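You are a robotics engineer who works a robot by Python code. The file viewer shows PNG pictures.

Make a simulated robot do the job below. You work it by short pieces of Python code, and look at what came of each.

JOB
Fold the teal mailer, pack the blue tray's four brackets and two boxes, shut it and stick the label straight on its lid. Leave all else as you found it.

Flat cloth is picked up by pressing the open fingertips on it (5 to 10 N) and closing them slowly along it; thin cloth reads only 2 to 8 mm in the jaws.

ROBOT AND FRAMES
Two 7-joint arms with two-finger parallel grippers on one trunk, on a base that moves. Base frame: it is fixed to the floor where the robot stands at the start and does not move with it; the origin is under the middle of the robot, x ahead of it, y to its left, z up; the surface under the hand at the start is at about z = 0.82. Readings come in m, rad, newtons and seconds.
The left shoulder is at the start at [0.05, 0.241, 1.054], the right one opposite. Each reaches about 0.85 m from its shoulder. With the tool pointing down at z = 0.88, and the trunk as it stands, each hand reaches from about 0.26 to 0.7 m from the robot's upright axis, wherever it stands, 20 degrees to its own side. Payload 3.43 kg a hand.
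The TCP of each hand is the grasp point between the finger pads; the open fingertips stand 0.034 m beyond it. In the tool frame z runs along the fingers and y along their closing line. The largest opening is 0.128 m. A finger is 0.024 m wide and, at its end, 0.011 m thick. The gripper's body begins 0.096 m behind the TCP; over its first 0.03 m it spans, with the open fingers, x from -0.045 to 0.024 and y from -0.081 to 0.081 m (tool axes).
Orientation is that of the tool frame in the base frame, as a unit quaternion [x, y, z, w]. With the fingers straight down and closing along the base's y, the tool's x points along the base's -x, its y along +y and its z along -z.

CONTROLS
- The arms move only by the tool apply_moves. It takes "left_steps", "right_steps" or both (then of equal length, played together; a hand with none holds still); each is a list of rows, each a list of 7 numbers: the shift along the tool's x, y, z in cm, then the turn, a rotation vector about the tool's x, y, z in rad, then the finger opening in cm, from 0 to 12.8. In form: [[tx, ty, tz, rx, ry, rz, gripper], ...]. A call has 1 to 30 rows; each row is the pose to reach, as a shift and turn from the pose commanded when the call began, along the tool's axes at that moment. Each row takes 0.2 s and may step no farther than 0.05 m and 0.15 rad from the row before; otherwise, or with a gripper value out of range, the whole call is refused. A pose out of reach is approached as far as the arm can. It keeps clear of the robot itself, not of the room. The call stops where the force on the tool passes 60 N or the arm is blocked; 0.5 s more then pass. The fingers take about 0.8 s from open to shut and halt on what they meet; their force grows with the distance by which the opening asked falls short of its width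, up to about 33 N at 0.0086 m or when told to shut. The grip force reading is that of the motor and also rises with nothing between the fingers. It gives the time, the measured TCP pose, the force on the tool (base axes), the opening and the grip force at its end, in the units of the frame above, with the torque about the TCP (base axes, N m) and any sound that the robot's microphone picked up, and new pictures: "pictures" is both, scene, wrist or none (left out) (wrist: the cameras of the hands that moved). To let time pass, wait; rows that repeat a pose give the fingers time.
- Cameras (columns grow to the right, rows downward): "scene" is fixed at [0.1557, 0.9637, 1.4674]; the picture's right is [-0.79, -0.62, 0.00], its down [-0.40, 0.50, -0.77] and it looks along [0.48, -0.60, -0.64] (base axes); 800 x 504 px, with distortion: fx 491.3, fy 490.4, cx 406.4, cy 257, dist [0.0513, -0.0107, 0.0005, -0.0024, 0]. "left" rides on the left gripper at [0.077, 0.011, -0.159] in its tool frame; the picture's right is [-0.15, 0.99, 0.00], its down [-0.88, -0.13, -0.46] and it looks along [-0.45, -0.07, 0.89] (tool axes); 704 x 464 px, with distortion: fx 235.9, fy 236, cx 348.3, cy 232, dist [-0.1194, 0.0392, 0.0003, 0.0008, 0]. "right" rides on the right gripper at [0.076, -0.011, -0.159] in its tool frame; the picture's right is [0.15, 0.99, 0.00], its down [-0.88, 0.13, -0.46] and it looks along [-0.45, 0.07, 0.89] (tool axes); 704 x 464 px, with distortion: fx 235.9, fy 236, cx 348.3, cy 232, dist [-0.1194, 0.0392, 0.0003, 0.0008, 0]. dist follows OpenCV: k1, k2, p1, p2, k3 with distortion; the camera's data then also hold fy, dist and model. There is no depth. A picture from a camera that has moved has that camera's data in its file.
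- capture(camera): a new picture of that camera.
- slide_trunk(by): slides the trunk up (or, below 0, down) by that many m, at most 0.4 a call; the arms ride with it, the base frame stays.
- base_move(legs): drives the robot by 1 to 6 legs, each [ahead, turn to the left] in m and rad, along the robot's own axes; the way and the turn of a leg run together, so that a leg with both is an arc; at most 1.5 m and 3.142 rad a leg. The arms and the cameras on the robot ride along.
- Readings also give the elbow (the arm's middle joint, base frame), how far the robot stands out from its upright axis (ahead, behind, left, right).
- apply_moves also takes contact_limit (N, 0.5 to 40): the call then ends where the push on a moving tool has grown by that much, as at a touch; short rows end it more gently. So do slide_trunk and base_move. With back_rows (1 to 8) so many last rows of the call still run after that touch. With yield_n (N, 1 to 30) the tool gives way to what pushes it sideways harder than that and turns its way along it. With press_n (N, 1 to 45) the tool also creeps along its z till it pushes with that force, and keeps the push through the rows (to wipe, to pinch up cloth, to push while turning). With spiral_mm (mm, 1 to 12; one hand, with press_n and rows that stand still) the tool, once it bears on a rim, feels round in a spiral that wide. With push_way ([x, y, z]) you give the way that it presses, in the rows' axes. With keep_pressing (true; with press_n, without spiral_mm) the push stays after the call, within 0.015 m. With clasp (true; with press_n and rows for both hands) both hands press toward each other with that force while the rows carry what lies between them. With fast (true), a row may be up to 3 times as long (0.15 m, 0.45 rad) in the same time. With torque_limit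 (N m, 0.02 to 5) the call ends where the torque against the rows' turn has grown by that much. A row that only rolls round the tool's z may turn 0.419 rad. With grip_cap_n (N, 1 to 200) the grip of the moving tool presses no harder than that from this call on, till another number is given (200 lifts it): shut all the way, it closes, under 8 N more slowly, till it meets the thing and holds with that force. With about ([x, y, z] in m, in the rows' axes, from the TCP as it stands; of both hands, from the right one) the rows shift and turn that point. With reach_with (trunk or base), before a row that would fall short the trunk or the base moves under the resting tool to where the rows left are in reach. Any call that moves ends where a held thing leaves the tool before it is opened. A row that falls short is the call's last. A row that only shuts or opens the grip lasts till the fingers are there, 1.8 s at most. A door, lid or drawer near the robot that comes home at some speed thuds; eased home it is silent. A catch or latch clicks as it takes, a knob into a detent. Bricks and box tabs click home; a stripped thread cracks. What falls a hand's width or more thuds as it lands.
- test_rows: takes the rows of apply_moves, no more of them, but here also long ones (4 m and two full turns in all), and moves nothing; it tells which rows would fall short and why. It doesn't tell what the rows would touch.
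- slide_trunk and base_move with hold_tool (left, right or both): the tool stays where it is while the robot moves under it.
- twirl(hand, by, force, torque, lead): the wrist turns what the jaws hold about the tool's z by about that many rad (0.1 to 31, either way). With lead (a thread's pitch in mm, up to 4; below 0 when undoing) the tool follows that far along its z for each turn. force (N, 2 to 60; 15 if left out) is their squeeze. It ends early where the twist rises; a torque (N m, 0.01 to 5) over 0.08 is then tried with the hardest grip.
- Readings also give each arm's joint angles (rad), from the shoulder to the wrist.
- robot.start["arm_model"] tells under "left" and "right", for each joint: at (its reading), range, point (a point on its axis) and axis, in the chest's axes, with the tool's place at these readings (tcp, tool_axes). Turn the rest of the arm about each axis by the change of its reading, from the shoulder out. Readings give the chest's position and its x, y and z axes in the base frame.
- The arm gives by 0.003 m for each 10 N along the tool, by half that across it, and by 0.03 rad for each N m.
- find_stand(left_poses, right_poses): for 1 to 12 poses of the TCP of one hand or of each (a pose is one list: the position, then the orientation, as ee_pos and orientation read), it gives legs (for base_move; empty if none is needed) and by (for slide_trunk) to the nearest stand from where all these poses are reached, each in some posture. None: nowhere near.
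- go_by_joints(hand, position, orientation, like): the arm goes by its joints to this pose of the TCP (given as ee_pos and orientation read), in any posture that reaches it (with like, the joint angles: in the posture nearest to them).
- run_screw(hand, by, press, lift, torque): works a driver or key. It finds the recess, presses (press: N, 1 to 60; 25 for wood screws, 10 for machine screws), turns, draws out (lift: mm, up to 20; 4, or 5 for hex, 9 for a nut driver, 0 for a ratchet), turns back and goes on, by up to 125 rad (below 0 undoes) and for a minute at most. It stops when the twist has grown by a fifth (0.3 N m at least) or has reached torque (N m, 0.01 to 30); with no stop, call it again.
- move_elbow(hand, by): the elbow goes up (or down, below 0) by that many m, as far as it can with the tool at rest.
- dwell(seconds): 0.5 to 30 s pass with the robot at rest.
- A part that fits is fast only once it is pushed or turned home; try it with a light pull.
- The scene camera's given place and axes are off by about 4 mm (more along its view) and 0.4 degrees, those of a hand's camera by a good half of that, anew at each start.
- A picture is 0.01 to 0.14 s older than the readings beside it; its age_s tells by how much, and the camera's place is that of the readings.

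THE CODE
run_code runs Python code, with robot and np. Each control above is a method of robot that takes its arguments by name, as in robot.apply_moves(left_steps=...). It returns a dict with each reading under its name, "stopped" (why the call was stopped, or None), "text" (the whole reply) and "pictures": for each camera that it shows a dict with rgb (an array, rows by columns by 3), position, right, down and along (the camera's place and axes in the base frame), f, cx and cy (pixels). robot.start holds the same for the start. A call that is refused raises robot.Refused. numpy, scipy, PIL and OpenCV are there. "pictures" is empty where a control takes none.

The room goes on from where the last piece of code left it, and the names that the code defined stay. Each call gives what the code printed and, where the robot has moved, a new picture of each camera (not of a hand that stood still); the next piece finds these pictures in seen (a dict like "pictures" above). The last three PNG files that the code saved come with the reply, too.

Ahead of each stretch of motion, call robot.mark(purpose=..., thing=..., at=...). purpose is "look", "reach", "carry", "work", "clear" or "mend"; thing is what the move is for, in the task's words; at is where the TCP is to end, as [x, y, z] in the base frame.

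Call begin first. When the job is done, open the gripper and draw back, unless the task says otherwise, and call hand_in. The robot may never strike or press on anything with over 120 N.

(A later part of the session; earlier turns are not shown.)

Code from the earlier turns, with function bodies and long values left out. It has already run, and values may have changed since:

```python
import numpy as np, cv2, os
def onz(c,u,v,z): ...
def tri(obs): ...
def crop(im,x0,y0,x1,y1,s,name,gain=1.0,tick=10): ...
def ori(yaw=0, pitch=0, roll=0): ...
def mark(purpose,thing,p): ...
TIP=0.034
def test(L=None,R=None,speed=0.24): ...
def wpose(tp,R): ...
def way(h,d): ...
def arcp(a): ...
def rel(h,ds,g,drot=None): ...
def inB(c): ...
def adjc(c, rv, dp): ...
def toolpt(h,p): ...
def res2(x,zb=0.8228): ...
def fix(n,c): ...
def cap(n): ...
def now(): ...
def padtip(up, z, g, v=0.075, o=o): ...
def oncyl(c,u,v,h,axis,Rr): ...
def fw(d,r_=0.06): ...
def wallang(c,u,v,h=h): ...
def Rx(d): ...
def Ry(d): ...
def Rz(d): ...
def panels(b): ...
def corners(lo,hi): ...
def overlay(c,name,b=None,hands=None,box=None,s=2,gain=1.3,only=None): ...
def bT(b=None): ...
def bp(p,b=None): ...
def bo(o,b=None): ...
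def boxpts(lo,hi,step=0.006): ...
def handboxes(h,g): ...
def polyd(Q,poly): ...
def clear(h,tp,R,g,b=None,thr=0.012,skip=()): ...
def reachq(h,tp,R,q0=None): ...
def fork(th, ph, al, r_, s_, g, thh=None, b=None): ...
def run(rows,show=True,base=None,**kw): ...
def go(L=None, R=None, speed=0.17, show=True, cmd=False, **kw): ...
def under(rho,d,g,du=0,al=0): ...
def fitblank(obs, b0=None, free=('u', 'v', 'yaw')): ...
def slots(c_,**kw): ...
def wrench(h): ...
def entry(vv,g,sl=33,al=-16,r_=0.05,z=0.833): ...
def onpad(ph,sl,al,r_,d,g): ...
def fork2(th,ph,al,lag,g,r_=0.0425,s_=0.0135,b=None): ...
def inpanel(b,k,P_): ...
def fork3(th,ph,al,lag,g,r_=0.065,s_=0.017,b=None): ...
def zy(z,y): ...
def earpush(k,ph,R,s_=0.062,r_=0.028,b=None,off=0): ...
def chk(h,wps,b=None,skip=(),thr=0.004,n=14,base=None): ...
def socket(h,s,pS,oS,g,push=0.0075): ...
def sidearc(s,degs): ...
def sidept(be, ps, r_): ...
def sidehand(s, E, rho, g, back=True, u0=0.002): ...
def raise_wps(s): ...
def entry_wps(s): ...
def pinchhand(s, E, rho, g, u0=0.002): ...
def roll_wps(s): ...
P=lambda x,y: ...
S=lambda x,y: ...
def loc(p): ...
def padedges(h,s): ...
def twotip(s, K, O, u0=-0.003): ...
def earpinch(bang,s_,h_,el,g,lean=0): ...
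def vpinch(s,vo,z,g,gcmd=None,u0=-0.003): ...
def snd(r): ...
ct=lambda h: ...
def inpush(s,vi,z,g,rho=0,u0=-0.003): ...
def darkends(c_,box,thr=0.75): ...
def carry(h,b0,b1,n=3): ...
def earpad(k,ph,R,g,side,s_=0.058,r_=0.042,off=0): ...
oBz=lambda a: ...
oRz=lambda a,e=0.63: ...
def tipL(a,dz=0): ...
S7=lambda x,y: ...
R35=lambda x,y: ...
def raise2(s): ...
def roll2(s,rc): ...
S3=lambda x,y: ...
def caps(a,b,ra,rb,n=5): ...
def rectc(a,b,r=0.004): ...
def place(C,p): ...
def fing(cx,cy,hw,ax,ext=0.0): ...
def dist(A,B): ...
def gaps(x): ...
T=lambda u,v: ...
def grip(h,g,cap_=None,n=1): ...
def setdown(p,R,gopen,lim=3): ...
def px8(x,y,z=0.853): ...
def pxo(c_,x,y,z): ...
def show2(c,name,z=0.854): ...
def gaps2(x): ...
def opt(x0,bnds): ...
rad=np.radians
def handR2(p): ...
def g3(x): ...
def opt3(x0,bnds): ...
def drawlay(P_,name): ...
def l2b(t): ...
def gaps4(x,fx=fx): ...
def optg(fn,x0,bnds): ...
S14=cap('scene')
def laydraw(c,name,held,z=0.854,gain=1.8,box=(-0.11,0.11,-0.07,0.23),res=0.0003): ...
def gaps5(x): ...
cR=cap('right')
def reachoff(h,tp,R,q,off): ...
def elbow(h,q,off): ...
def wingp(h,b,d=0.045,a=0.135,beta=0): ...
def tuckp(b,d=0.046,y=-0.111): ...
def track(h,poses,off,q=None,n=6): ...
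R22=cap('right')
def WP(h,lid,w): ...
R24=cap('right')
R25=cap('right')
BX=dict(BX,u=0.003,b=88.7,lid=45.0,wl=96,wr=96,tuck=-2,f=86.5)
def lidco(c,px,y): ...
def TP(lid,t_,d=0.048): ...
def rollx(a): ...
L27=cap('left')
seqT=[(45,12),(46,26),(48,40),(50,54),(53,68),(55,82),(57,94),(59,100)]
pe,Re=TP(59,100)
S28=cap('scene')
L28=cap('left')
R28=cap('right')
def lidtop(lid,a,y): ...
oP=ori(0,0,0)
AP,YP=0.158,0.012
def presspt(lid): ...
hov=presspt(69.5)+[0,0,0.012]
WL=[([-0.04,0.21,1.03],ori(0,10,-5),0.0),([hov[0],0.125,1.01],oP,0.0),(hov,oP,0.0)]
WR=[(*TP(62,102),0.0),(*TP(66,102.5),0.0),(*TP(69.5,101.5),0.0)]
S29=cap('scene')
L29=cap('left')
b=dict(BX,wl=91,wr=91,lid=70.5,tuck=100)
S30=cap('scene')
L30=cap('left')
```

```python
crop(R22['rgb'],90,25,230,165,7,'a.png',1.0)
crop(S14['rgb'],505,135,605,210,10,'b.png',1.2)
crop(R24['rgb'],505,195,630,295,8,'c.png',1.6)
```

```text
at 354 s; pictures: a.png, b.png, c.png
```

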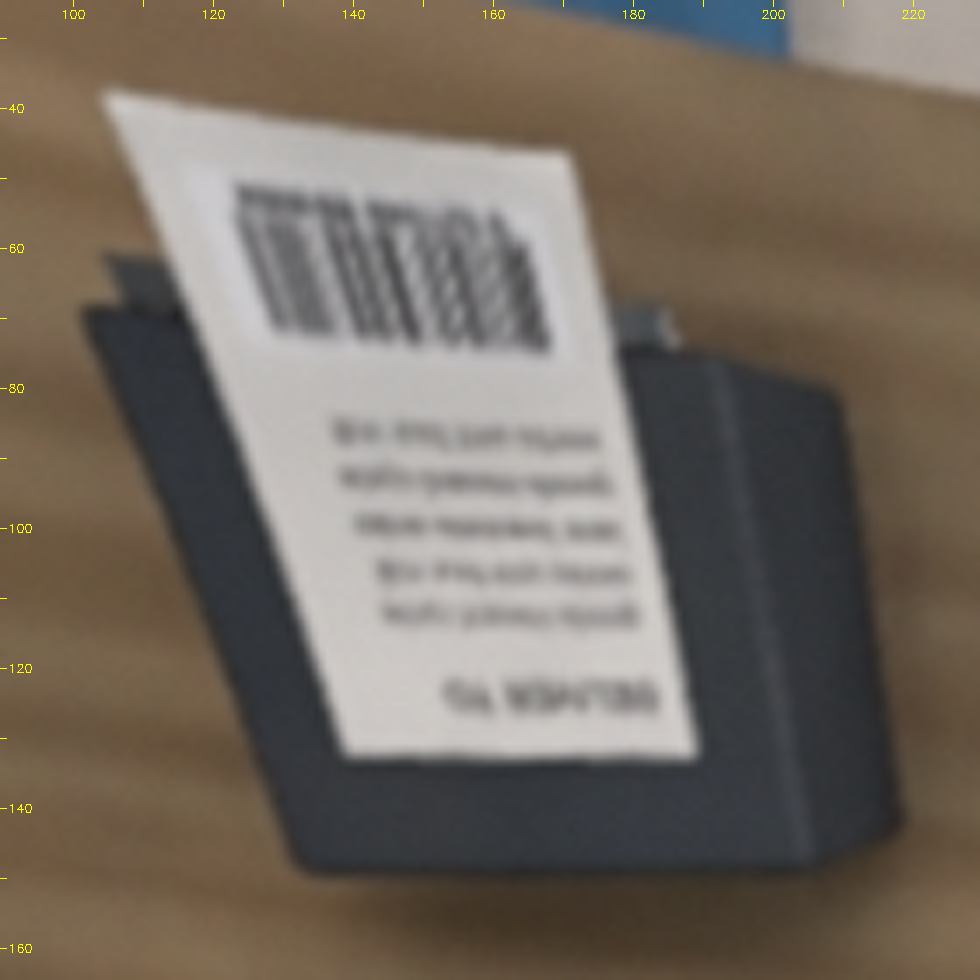

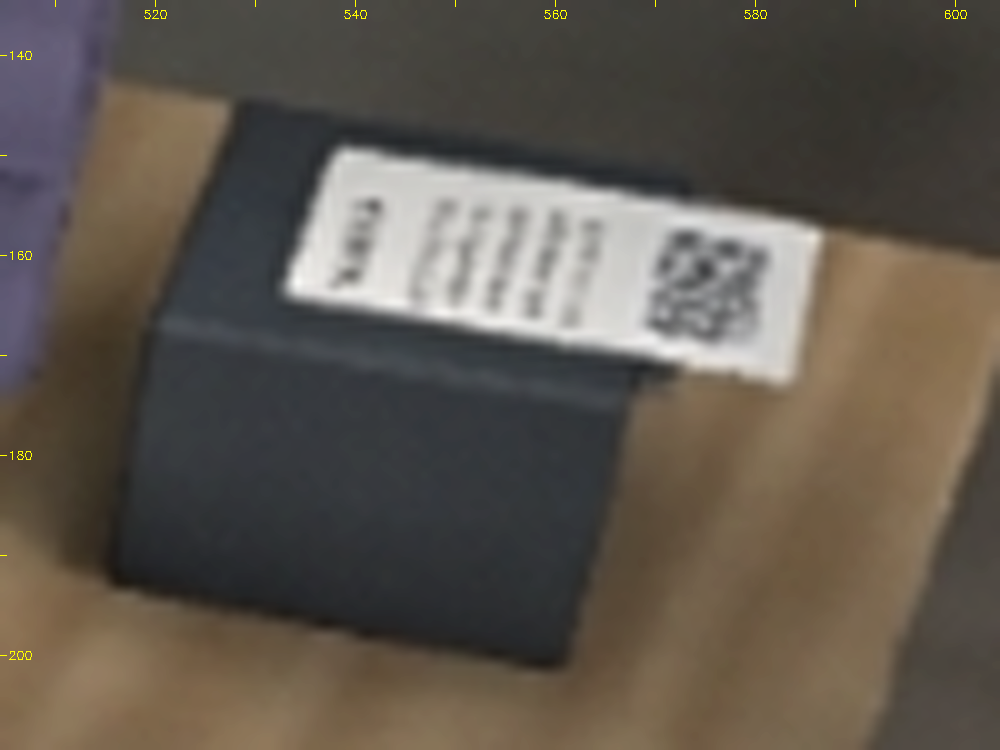

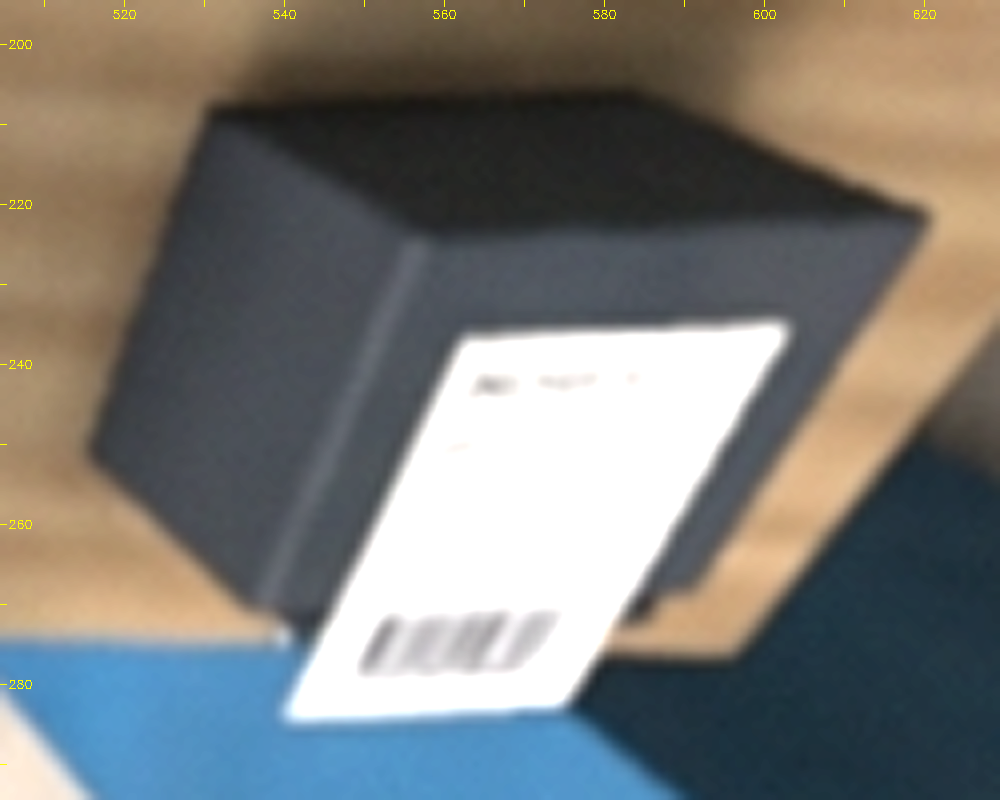

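```python
LC={}
for nm,o in dict(
 nearL=[(R22,170.8,46.3),(S14,583.8,173),(R24,540.2,284.6)],
 nearR=[(R22,104.2,37.6),(S14,586.6,157.5),(R24,575.8,283)],
 farL=[(R22,189.3,132.9),(S14,532.8,164.2),(R24,562.2,236.4),(cR,129.5,147.5)],
 farR=[(R22,138.5,132.7),(S14,538.2,149),(R24,603.3,234.5),(cR,35.5,143.5)],
 lipL=[(R22,184.5,68.3),(S14,572.5,171.2),(cR,100,35)],
 dispNL=[(R22,192.5,75.5),(S14,567.5,174),(R24,537.5,270),(cR,121,52)]).items():
    p,res_=tri(o); LC[nm]=p; print(nm,np.round(p,4),res_)
print(np.linalg.norm(LC['nearL']-LC['nearR']),np.linalg.norm(LC['nearL']-LC['farL']),np.linalg.norm(LC['nearR']-LC['farR']),np.linalg.norm(LC['farL']-LC['farR']))
d=(LC['farL']+LC['farR']-LC['nearL']-LC['nearR'])/2; print(d,np.degrees(np.arctan2(d[1],d[0])))
crop(R25['rgb'],440,0,704,120,5,'a.png',1.2)
crop(L27['rgb'],70,240,230,360,8,'b.png',1.2)
```

```text
nearL [-0.1651 -0.4582  0.8921] [array([0.2, 0.9]), array([0.3, 0.2]), array([0.1, 0.3])]
nearR [-0.1574 -0.5341  0.8932] [array([0.1, 0.9]), array([ 0.4, -0.1]), array([-0.4,  0. ])]
farL [-0.0496 -0.4478  0.8915] [array([0.2, 0.3]), array([-0.3,  0.2]), array([0.6, 0.3]), array([-0.1, -1. ])]
farR [-0.0422 -0.5255  0.8918] [array([0.5, 0.5]), array([-0.3,  0.4]), array([0.7, 0.4]), array([-1.6, -1.2])]
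lipL [-0.141  -0.4395  0.9005] [array([0.9, 0.3]), array([-0.1,  0.2]), array([-2.9, -1.4])]
dispNL [-0.1323 -0.4353  0.8905] [array([-0.3,  1.3]), array([-0.4,  1.2]), array([-0.6,  1.8]), array([-2.5,  1.1])]
0.0763861212018221 0.11596480845665065 0.11548246594587748 0.07812460185510242
[ 0.1153  0.0095 -0.001 ] 4.7099948695866605
at 354 s; pictures: a.png, b.png
```

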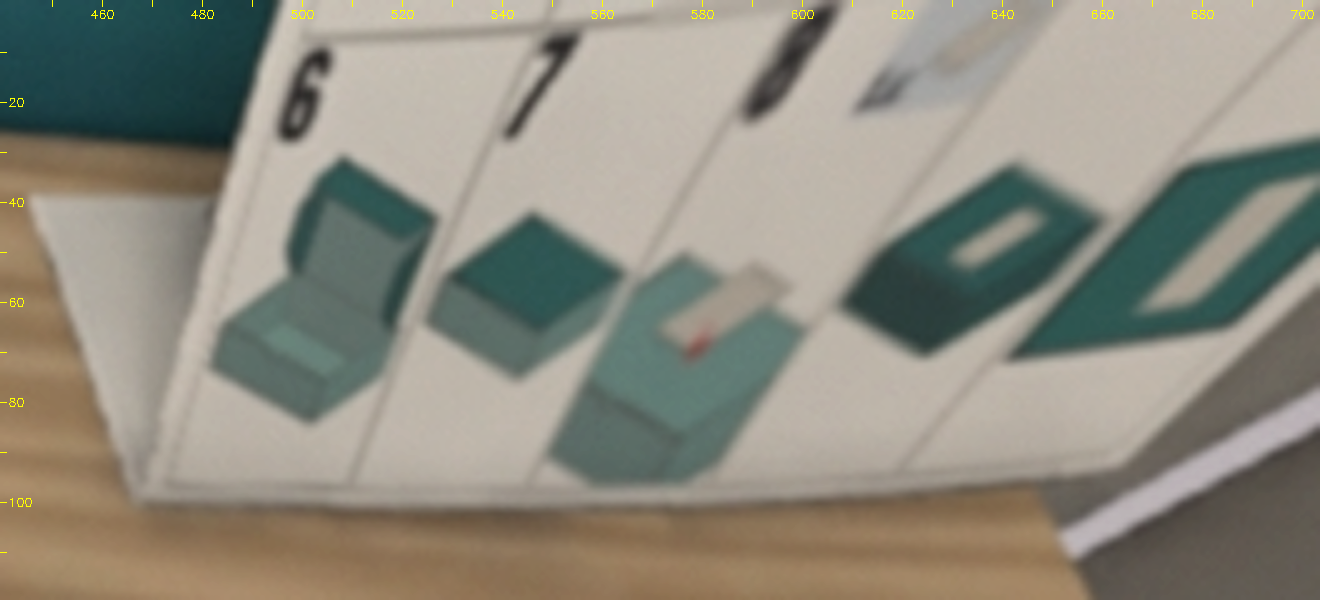

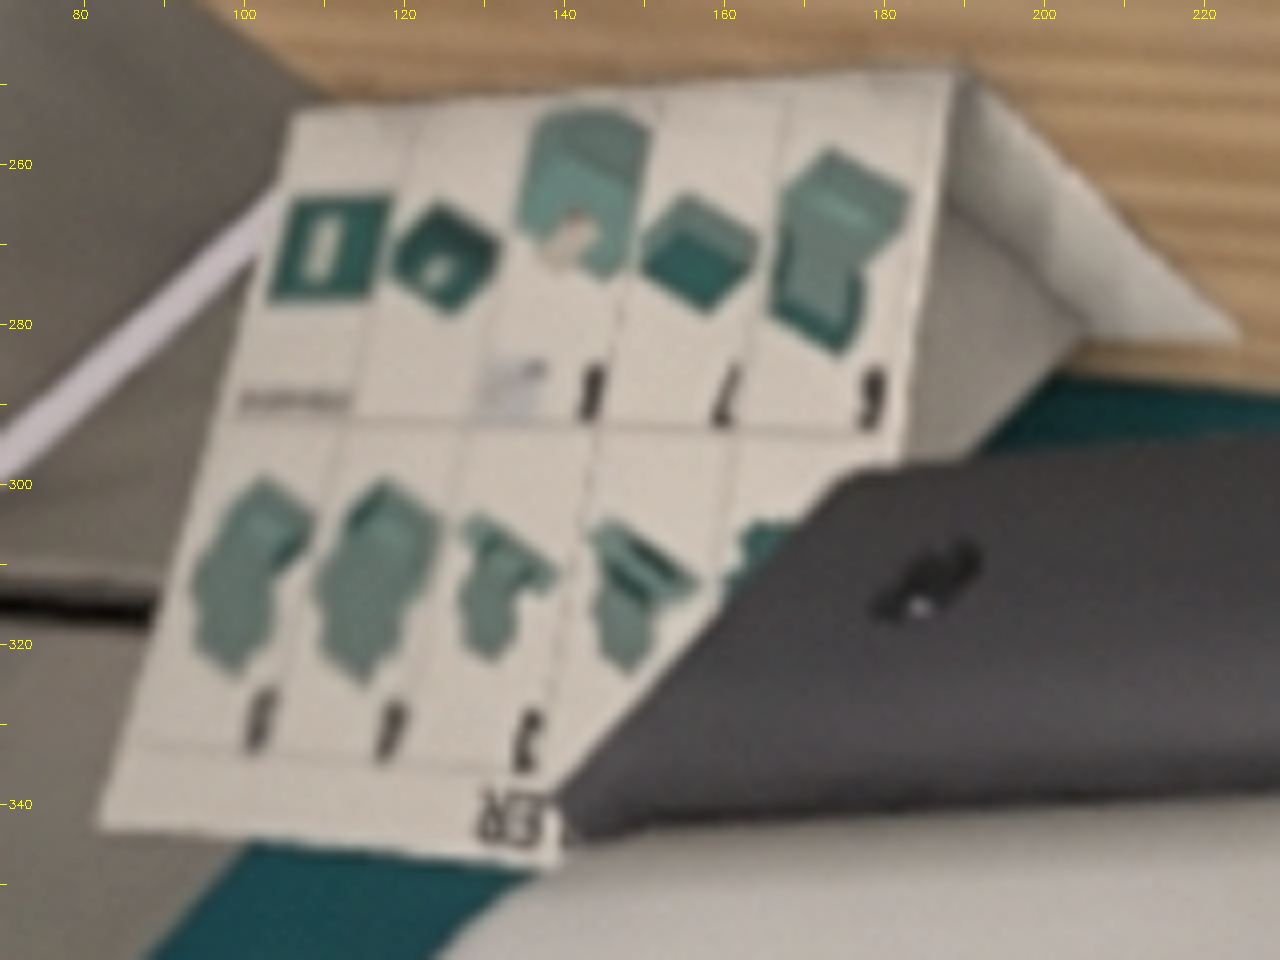

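```python
p0,R0=ct('right'); y0=R0[:,1]
mark('clear','tuck flap of the mailer',p0+[0,-0.06-TIP,0.01])
r=go(R=[(p0-0.0042*y0+[0,0,0.001],R0,0.0105)],speed=0.012,cmd=True)
print(wrench('right'),wrench('left'))
L31=cap('left'); crop(L31['rgb'],130,40,560,220,3,'b.png',1.6)
S31=cap('scene'); crop(S31['rgb'],400,300,480,400,9,'a.png',1.7)
```

```text
t 355.3 stopped: None
 l tcp[-0.0381  0.0898  1.0027] tip[-0.0381  0.0896  0.9687] z[-0.    -0.004 -1.   ] y[-0.003  1.    -0.004] F[1.9 0.3 3.4] gap 0.0005 gf 0.1 q[ 1.78  0.48 -1.74  1.76  1.74 -1.46  1.25]
 r tcp[-0.0872 -0.0668  0.9279] tip[-0.0873 -0.0328  0.9278] z[-0.002  1.    -0.002] y[ 0.983  0.001 -0.182] F[-2.2 -1.1  1.9] gap 0.0108 gf 0.0 q[ 0.67  0.92 -1.28  1.62 -0.22  0.9  -1.91]
 >> right joints allow a turn about the tool's z of: [5.585, -1.571]
(array([-2.1812, -1.05  ,  1.9   ]), array([ 0.0423, -0.0402,  0.02  ])) (array([1.9093, 0.291 , 3.4   ]), array([-0.0044, -0.0195, -0.04  ]))
at 355 s; pictures: scene, right, b.png, a.png
```

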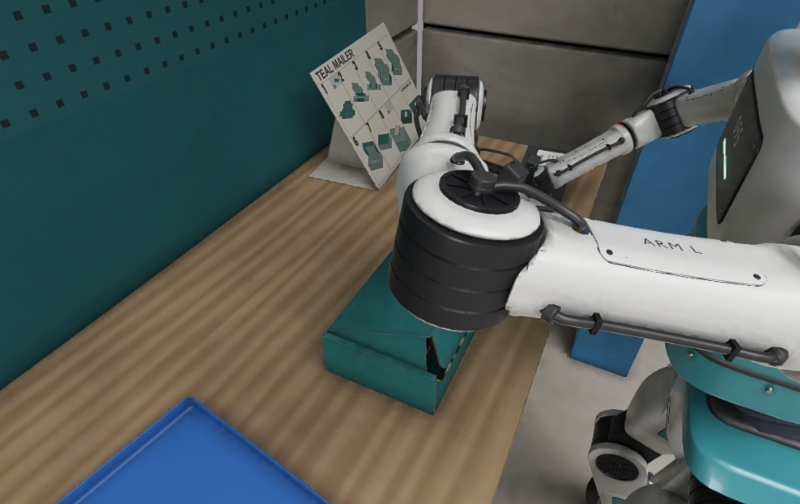

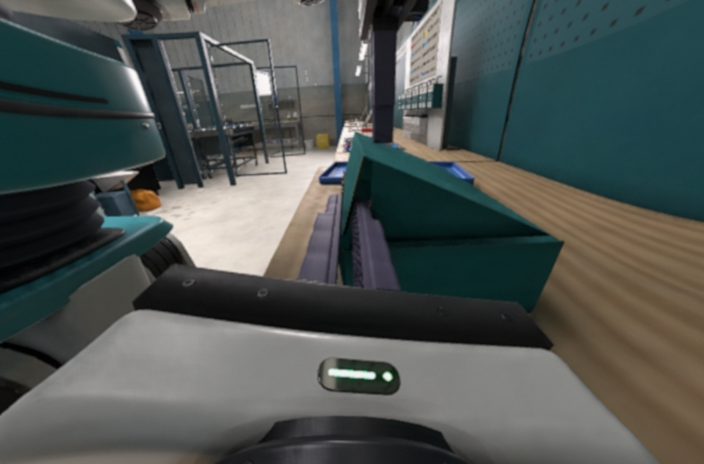

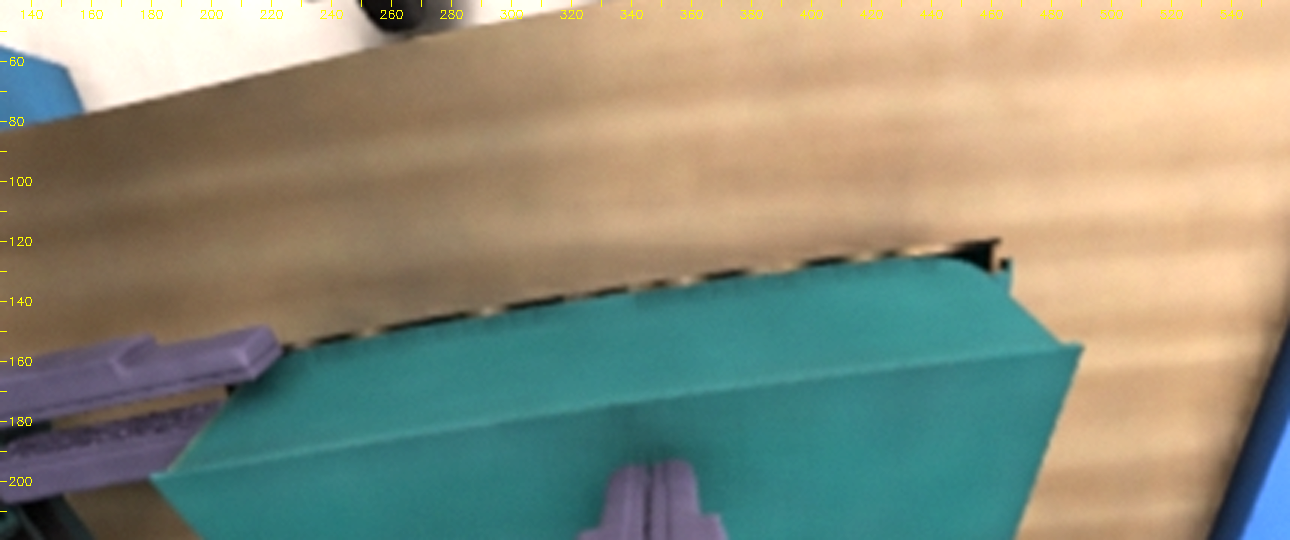

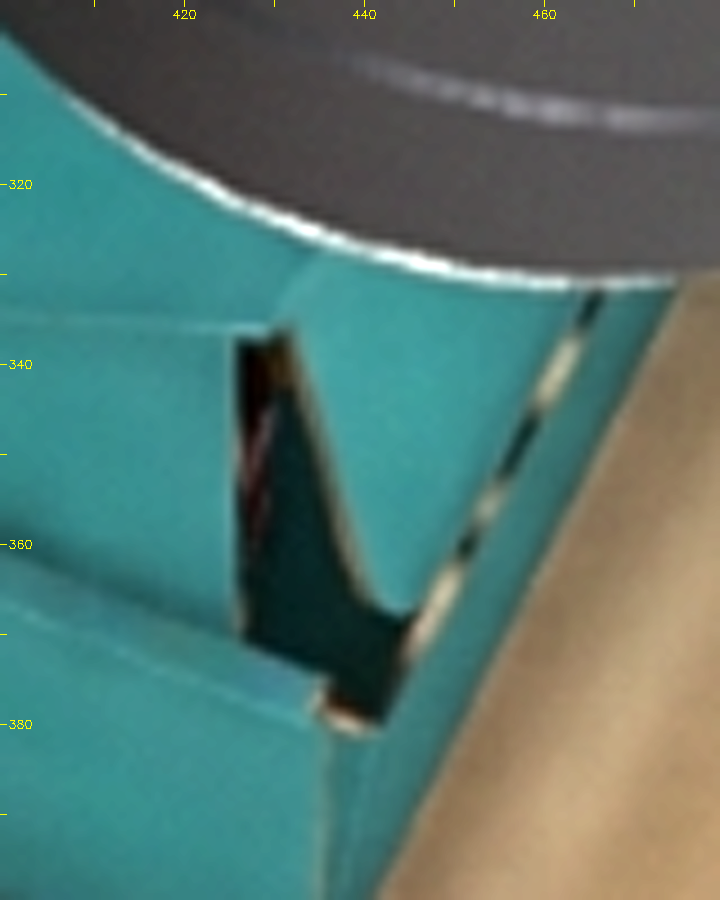

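```python
p0,R0=ct('right')
r=go(R=[(p0+[-0.002,-0.006,0.003],R0,0.0105),(p0+[-0.003,-0.025,0.005],R0,0.0105),(p0+[-0.008,-0.07,0.012],R0,0.0105)],speed=0.07,cmd=True)
print(wrench('right'),wrench('left'))
mark('work','lid of the mailer',presspt(91)+[0,0,TIP])
r=go(L=[(presspt(l),oP,0.0) for l in (75,80,85,89.5)],speed=0.05,cmd=True)
print(wrench('left'),presspt(89.5),presspt(91.3)); snd(r)
S32=cap('scene'); L32=cap('left'); R32=cap('right')
crop(R32['rgb'],250,120,560,300,4,'c.png',1.6); crop(S32['rgb'],300,280,500,430,5,'a.png',1.6)
```

```text
t 357.4 stopped: None
 l tcp[-0.0386  0.0901  1.0023] tip[-0.0386  0.0899  0.9683] z[-0.001 -0.006 -1.   ] y[-0.003  1.    -0.006] F[ 1.4 -2.3  1.9] gap 0.0004 gf 0.1 q[ 1.78  0.48 -1.74  1.76  1.74 -1.46  1.25]
 r tcp[-0.0941 -0.1373  0.9386] tip[-0.094  -0.1033  0.9385] z[ 0.004  1.    -0.004] y[ 0.983 -0.005 -0.183] F[0.4 0.3 0.3] gap 0.0109 gf 0.1 q[ 0.63  1.07 -1.22  1.61 -0.19  1.06 -1.92]
 >> right joints allow a turn about the tool's z of: [5.411, -1.745]
(array([0.3799, 0.325 , 0.3   ]), array([ 0.0098, -0.0022, -0.02  ])) (array([ 1.4404, -2.2683,  1.9   ]), array([-0.0705,  0.0055,  0.    ]))
t 359.3 stopped: None
 l tcp[-0.0525  0.0912  0.9503] tip[-0.0526  0.0911  0.9163] z[-0.002 -0.004 -1.   ] y[-0.003  1.    -0.004] F[-0.4  1.2  2.6] gap 0.0004 gf 0.1 q[ 1.71  0.48 -1.82  1.81  1.66 -1.37  1.3 ]
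 r tcp[-0.0945 -0.137   0.9391] tip[-0.0943 -0.103   0.939 ] z[ 0.004  1.    -0.004] y[ 0.983 -0.005 -0.183] F[-0.3 -0.1  0.3] gap 0.0109 gf 0.0 q[ 0.63  1.08 -1.22  1.62 -0.19  1.06 -1.92]
 >> left joints allow a turn about the tool's z of: [4.189, -1.745]
(array([-0.4435,  1.2261,  2.6   ]), array([ 0.0272,  0.0759, -0.03  ])) [-0.0504  0.0916  0.9149] [-0.0506  0.0916  0.91  ]
['t: 359.3']
at 359 s; pictures: scene, right, left, c.png, a.png
```

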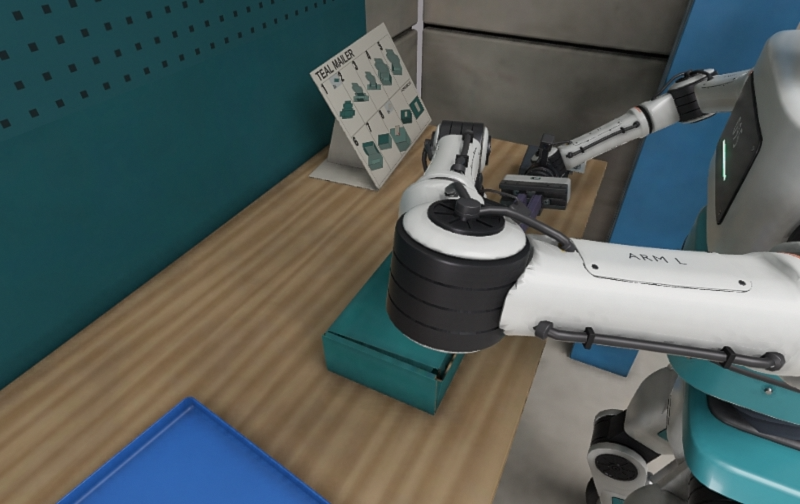

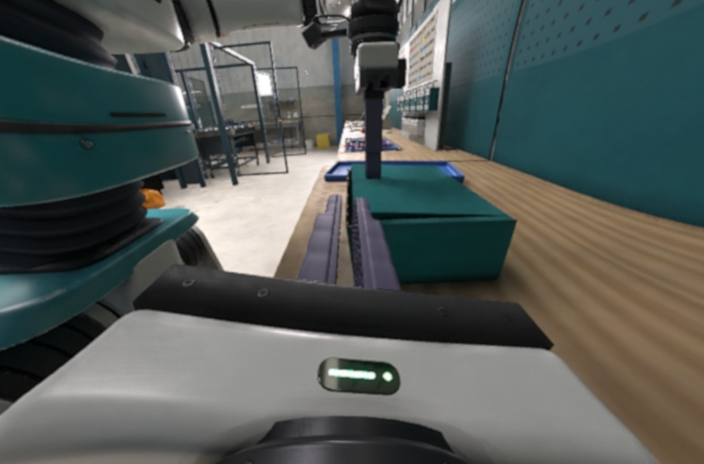

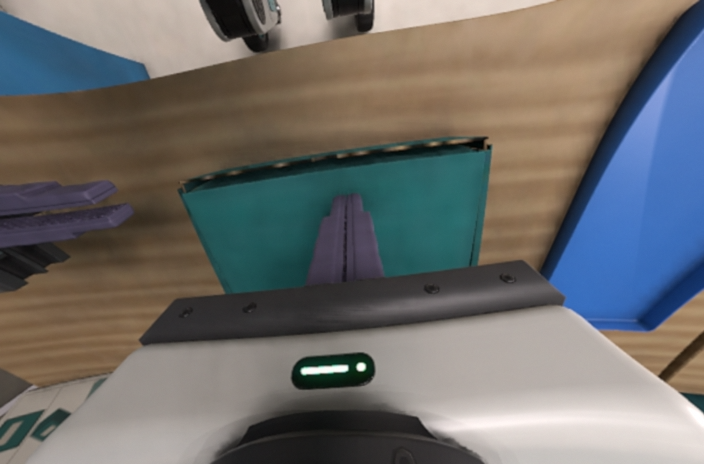

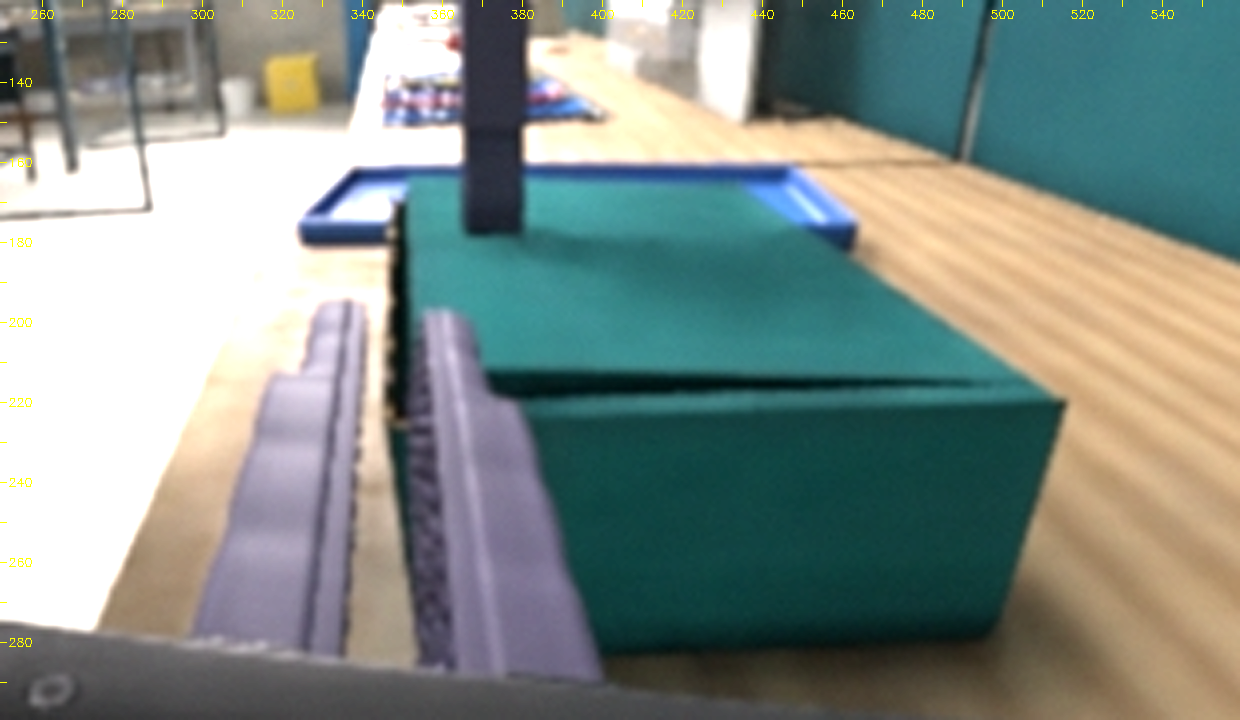

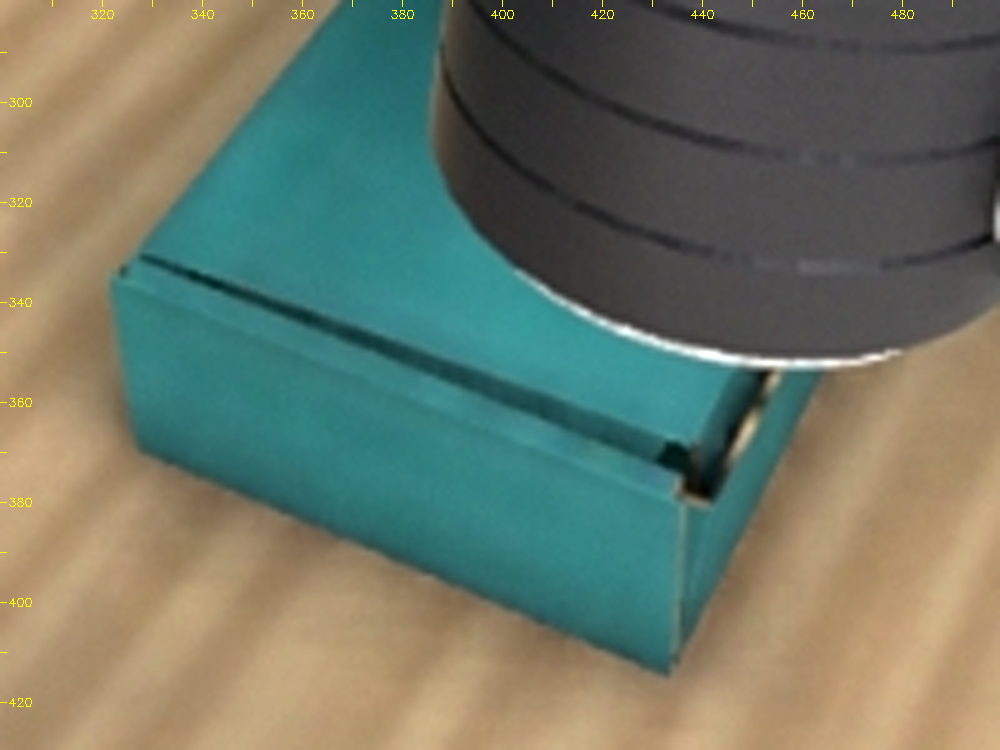

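```python
p0=ct('left')[0]
r=go(L=[(np.array([p0[0]-0.0003,p0[1],0.9045]),oP,0.0)],speed=0.02,cmd=True)
print(wrench('left')); snd(r)
S33=cap('scene'); R33=cap('right')
crop(R33['rgb'],250,120,560,300,4,'c.png',1.6); crop(S33['rgb'],300,280,500,430,5,'a.png',1.6)
```

```text
t 360.3 stopped: None
 l tcp[-0.0524  0.0932  0.9402] tip[-0.0525  0.0931  0.9062] z[-0.002 -0.002 -1.   ] y[-0.001  1.    -0.002] F[-0.1  0.2  3.8] gap 0.0004 gf 0.1 q[ 1.69  0.48 -1.82  1.81  1.63 -1.35  1.31]
 r tcp[-0.0945 -0.1371  0.9391] tip[-0.0944 -0.1031  0.939 ] z[ 0.002  1.    -0.002] y[ 0.983 -0.002 -0.183] F[ 0.1 -0.3 -0.1] gap 0.0109 gf 0.1 q[ 0.63  1.08 -1.22  1.62 -0.19  1.05 -1.92]
 >> left joints allow a turn about the tool's z of: [4.189, -1.745]
(array([-0.054,  0.217,  3.8  ]), array([ 0.0054, -0.0217, -0.01  ]))
['t: 360.3']
at 360 s; pictures: scene, left, c.png, a.png
```

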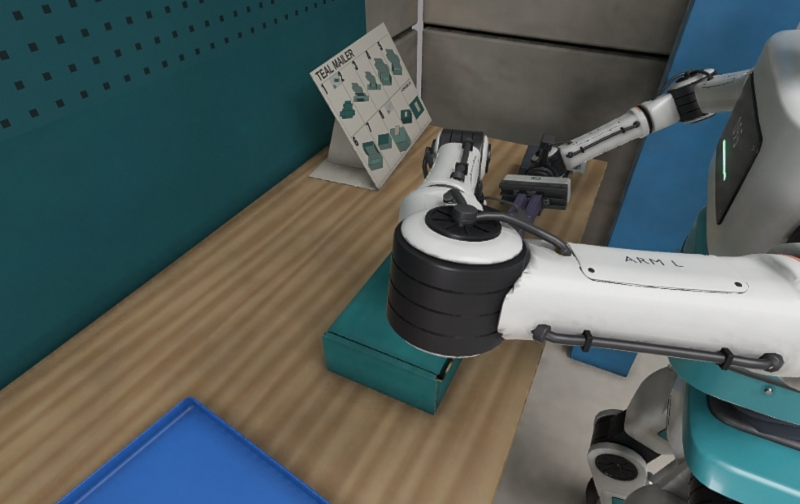

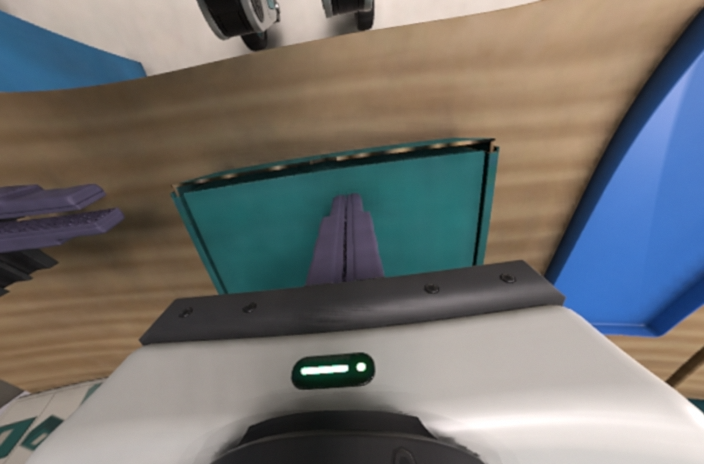

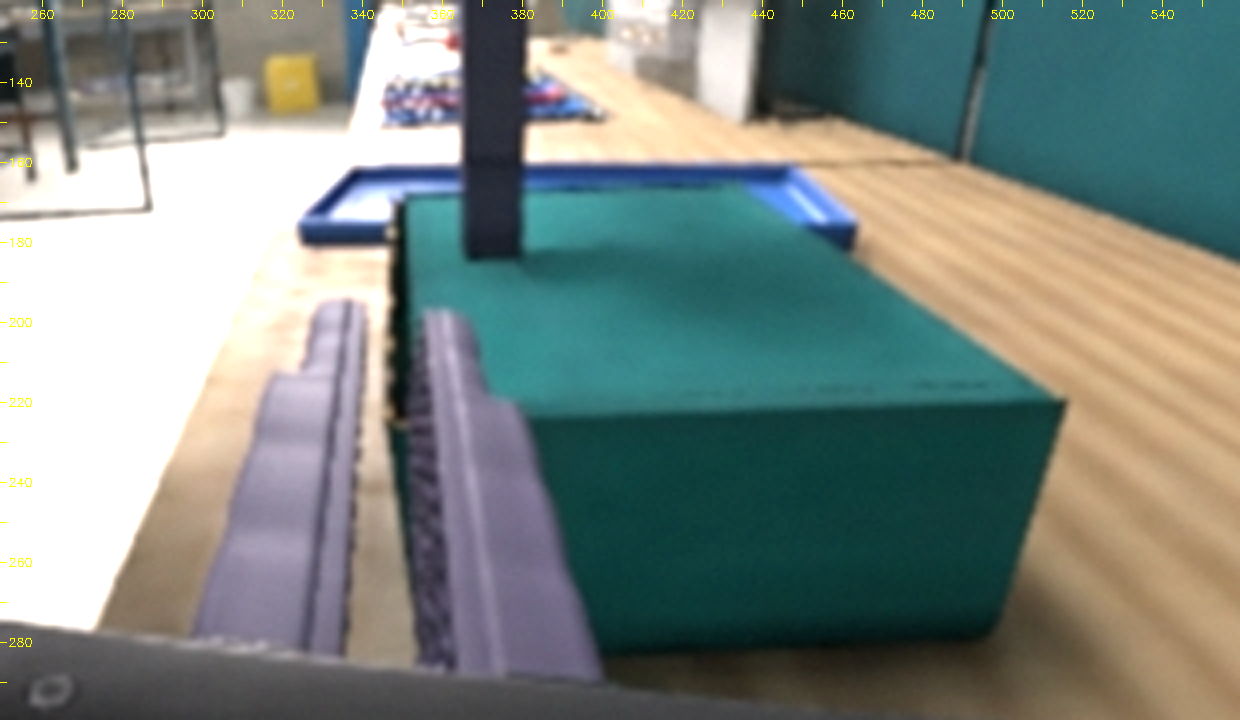

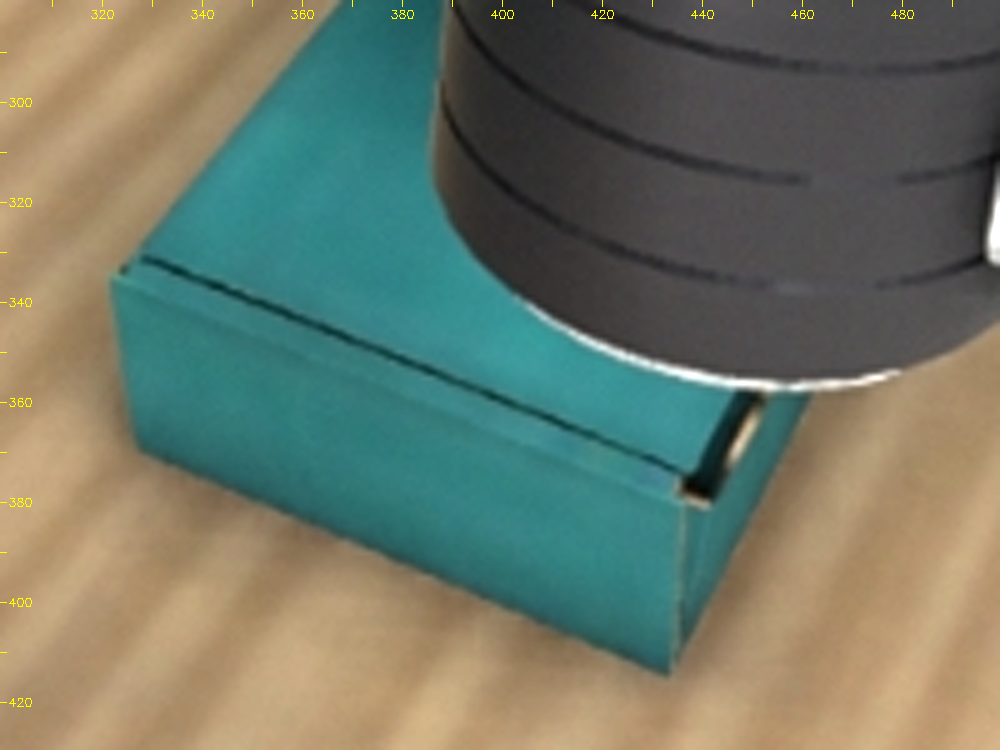

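```python
psi=5.2; NL=np.array([-0.1613,-0.4962,0.8922]); dl=Rz(psi)@[1,0,0]
print(onz(R22,184.5,68.3,0.891),onz(R22,104.2,60.8,0.891))
def lab_o(yaw,tilt,side):   # side=+1: camera on the left
    z=Rz(yaw)@np.array([np.cos(rad(tilt)),0,-np.sin(rad(tilt))]); x=Rz(yaw)@np.array([0,side,0.]); return np.c_[x,np.cross(z,x),z]
gL=NL+0.018*dl; pLab=np.array([-0.034,0.0795,0.927])
def wp7(tp,R): w=wpose(tp,R); return w['position']+w['orientation']
oLP=Rx(-18)@ori(-60,0,0); oLP=Ry(-20)@oLP
print(oLP.round(2))
for side in (1,-1):
    fs=robot.find_stand(right_poses=[wp7(gL-0.04*dl,lab_o(psi,0,side)),wp7(gL,lab_o(psi,0,side)),wp7(pLab+[-0.04,0,0.01],lab_o(0,11,side)),wp7(pLab,lab_o(0,11,side))],left_poses=[wp7([0.055,0.08,0.91],oLP),wp7([-0.04,0.08,0.91],oLP)])
    print(side,fs.get('text',fs))
for off in ([-0.12,0,0],[-0.17,0,0],[-0.17,0,-0.12]):
  for side in (1,-1):
    print(off,side)
    track('right',[(np.array([-0.17,-0.33,0.95]),Rz(45)@lab_o(0,0,side)),(gL-0.04*dl,lab_o(psi,0,side)),(gL,lab_o(psi,0,side)),(np.array([-0.13,-0.2,0.96]),lab_o(2,5,side)),(pLab,lab_o(0,11,side)),(pLab+[-0.04,0,0.01],lab_o(0,11,side))],np.array(off))
  track('left',[(np.array([0.055,0.08,0.91]),oLP)],np.array(off))
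```

```text
[-0.142  -0.4445  0.891 ] [-0.1328 -0.5446  0.891 ]
[[-0.38  0.87  0.33]
 [ 0.82  0.48 -0.31]
 [-0.42  0.15 -0.89]]
1 legs: [[-0.075, 0.0]]
by: 0.0
-1 legs: [[-0.075, 0.0]]
by: 0.0
[-0.12, 0, 0] 1
   right [-0.17 -0.33  0.95] e 0.0 [-0.2   0.26  0.75  1.73 -1.26  1.45 -2.96] [[-0.59, -0.33, 0.92], [-0.36, -0.52, 0.95]]
   right [-0.183 -0.498  0.892] e 0.059 [-0.2  -0.06  1.06  1.73 -1.49  1.16 -2.96] [[-0.6, -0.24, 0.9], [-0.46, -0.5, 0.88]]
   right [-0.143 -0.495  0.892] e 0.058 [-0.2   0.01  0.93  1.69 -1.49  1.03 -2.96] [[-0.6, -0.26, 0.9], [-0.42, -0.5, 0.89]]
   right [-0.13 -0.2   0.96] e 0.028 [-0.57 -0.36  0.05  2.35 -2.51  0.41 -2.47] [[-0.69, -0.13, 0.95], [-0.4, -0.21, 0.98]]
   right [-0.034  0.08   0.927] e 0.115 [-0.2  -0.36 -0.34  1.61 -2.82 -0.08 -2.27] [[-0.59, -0.12, 0.92], [-0.3, -0.03, 0.89]]
   right [-0.074  0.08   0.937] e 0.115 [-0.36 -0.36 -0.41  1.74 -2.82 -0.11 -2.33] [[-0.63, -0.12, 0.93], [-0.35, -0.02, 0.9]]
[-0.12, 0, 0] -1
   right [-0.17 -0.33  0.95] e 0.0 [ 0.3   1.57 -1.25  1.73  0.74  1.02 -1.22] [[-0.54, -0.55, 1.19], [-0.36, -0.52, 0.95]]
   right [-0.183 -0.498  0.892] e 0.0 [ 0.15  1.54 -1.42  1.69  1.52  1.26 -1.7 ] [[-0.54, -0.55, 1.18], [-0.45, -0.52, 0.89]]
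   right [-0.143 -0.495  0.892] e 0.0 [ 0.21  1.49 -1.37  1.65  1.53  1.14 -1.7 ] [[-0.53, -0.55, 1.17], [-0.41, -0.52, 0.89]]
   right [-0.13 -0.2   0.96] e 0.0 [ 0.53  1.03 -1.51  2.35  2.21  1.36 -2.96] [[-0.46, -0.49, 1.06], [-0.4, -0.21, 0.98]]
   right [-0.034  0.08   0.927] e 0.0 [ 1.   -0.01 -1.76  1.54  2.77  1.63 -2.96] [[-0.29, -0.21, 1.04], [-0.3, 0.08, 0.98]]
   right [-0.074  0.08   0.937] e 0.0 [ 1.01 -0.02 -1.81  1.67  2.78  1.77 -2.96] [[-0.29, -0.21, 1.04], [-0.34, 0.08, 0.99]]
   left [0.055 0.08  0.91 ] e 0.0 [ 1.54  0.43 -1.71  1.2   1.59 -0.95 -0.33] [[-0.26, 0.36, 1.2], [-0.03, 0.16, 1.15]]
[-0.17, 0, 0] 1
   right [-0.17 -0.33  0.95] e 0.0 [-0.07  0.31  0.66  1.62 -1.32  1.4  -2.96] [[-0.6, -0.34, 0.92], [-0.36, -0.52, 0.95]]
   right [-0.183 -0.498  0.892] e 0.059 [-0.23  0.07  0.85  1.67 -1.44  0.94 -2.96] [[-0.66, -0.28, 0.91], [-0.46, -0.5, 0.89]]
   right [-0.143 -0.495  0.892] e 0.058 [-0.12  0.09  0.83  1.61 -1.53  0.92 -2.96] [[-0.62, -0.28, 0.9], [-0.42, -0.5, 0.89]]
   right [-0.13 -0.2   0.96] e 0.005 [-0.37 -0.36  0.08  2.24 -2.66  0.46 -2.34] [[-0.68, -0.13, 0.93], [-0.4, -0.21, 0.98]]
   right [-0.034  0.08   0.927] e 0.117 [-0.   -0.36 -0.27  1.45 -2.82 -0.04 -2.21] [[-0.58, -0.12, 0.92], [-0.3, -0.03, 0.9]]
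   right [-0.074  0.08   0.937] e 0.119 [-0.16 -0.36 -0.33  1.6  -2.82 -0.05 -2.26] [[-0.63, -0.12, 0.92], [-0.34, -0.03, 0.9]]
[-0.17, 0, 0] -1
   right [-0.17 -0.33  0.95] e 0.0 [ 0.43  1.47 -1.23  1.62  0.65  0.94 -1.07] [[-0.57, -0.55, 1.16], [-0.36, -0.52, 0.95]]
   right [-0.183 -0.498  0.892] e 0.0 [ 0.2   1.48 -1.32  1.62  1.52  1.11 -1.69] [[-0.58, -0.55, 1.16], [-0.45, -0.52, 0.89]]
   right [-0.143 -0.495  0.892] e 0.0 [ 0.27  1.41 -1.27  1.56  1.51  0.99 -1.68] [[-0.57, -0.54, 1.14], [-0.41, -0.52, 0.89]]
   right [-0.13 -0.2   0.96] e 0.0 [ 0.61  0.99 -1.44  2.24  2.33  1.26 -2.96] [[-0.49, -0.49, 1.06], [-0.4, -0.21, 0.98]]
   right [-0.034  0.08   0.927] e 0.0 [ 1.03 -0.02 -1.71  1.39  2.8   1.47 -2.96] [[-0.33, -0.21, 1.05], [-0.3, 0.08, 0.98]]
   right [-0.074  0.08   0.937] e 0.0 [ 1.04 -0.01 -1.75  1.54  2.81  1.62 -2.96] [[-0.33, -0.22, 1.05], [-0.34, 0.08, 0.99]]
   left [0.055 0.08  0.91 ] e 0.0 [ 1.5   0.26 -1.64  0.82  1.68 -1.   -0.58] [[-0.3, 0.3, 1.18], [-0.03, 0.16, 1.15]]
[-0.17, 0, -0.12] 1
   right [-0.17 -0.33  0.95] e 0.02 [ 2.54  2.16 -2.53  1.94 -0.62  0.78 -2.96] [[-0.68, -0.5, 0.94], [-0.38, -0.52, 0.97]]
   right [-0.183 -0.498  0.892] e 0.007 [ 2.47  2.52 -2.45  1.95 -0.9   0.36 -2.96] [[-0.74, -0.43, 0.89], [-0.45, -0.52, 0.89]]
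   right [-0.143 -0.495  0.892] e 0.002 [ 2.66  2.53 -2.53  1.89 -1.19  0.39 -2.73] [[-0.7, -0.43, 0.86], [-0.41, -0.52, 0.89]]
   right [-0.13 -0.2   0.96] e 0.155 [ 2.69  2.53 -2.53  2.47 -2.04  0.71 -1.68] [[-0.69, -0.43, 0.86], [-0.43, -0.39, 1.01]]
   right [-0.034  0.08   0.927] e 0.378 [ 1.7  -0.11 -2.05  1.61 -2.8   1.56  0.51] [[-0.29, -0.19, 1.12], [-0.3, 0.08, 0.98]]
   right [-0.074  0.08   0.937] e 0.0 [ 1.73 -0.12 -2.02  1.75 -2.77  1.69  0.53] [[-0.3, -0.18, 1.13], [-0.34, 0.08, 0.99]]
[-0.17, 0, -0.12] -1
   right [-0.17 -0.33  0.95] e 0.0 [ 0.52  1.73 -1.12  1.87  0.66  0.82 -0.89] [[-0.61, -0.55, 1.12], [-0.36, -0.52, 0.95]]
   right [-0.183 -0.498  0.892] e 0.0 [ 0.59  1.82 -1.53  1.95  1.57  0.94 -1.68] [[-0.63, -0.54, 1.14], [-0.45, -0.52, 0.89]]
   right [-0.143 -0.495  0.892] e 0.0 [ 0.63  1.73 -1.46  1.89  1.62  0.83 -1.71] [[-0.61, -0.55, 1.11], [-0.41, -0.52, 0.89]]
   right [-0.13 -0.2   0.96] e 0.01 [ 1.32  1.05 -1.83  2.47  2.74  1.44 -2.96] [[-0.43, -0.5, 1.04], [-0.39, -0.21, 0.98]]
   right [-0.034  0.08   0.927] e 0.047 [ 1.18  0.02 -1.68  1.58  2.82  1.58 -2.96] [[-0.31, -0.22, 0.97], [-0.3, 0.07, 0.93]]
   right [-0.074  0.08   0.937] e 0.05 [ 1.19  0.02 -1.72  1.72  2.82  1.72 -2.96] [[-0.31, -0.22, 0.97], [-0.34, 0.07, 0.94]]
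   left [0.055 0.08  0.91 ] e 0.0 [ 1.68  0.26 -1.57  0.82  1.72 -1.21 -0.56] [[-0.3, 0.3, 1.12], [-0.03, 0.16, 1.15]]
at 360 s; pictures: scene
```

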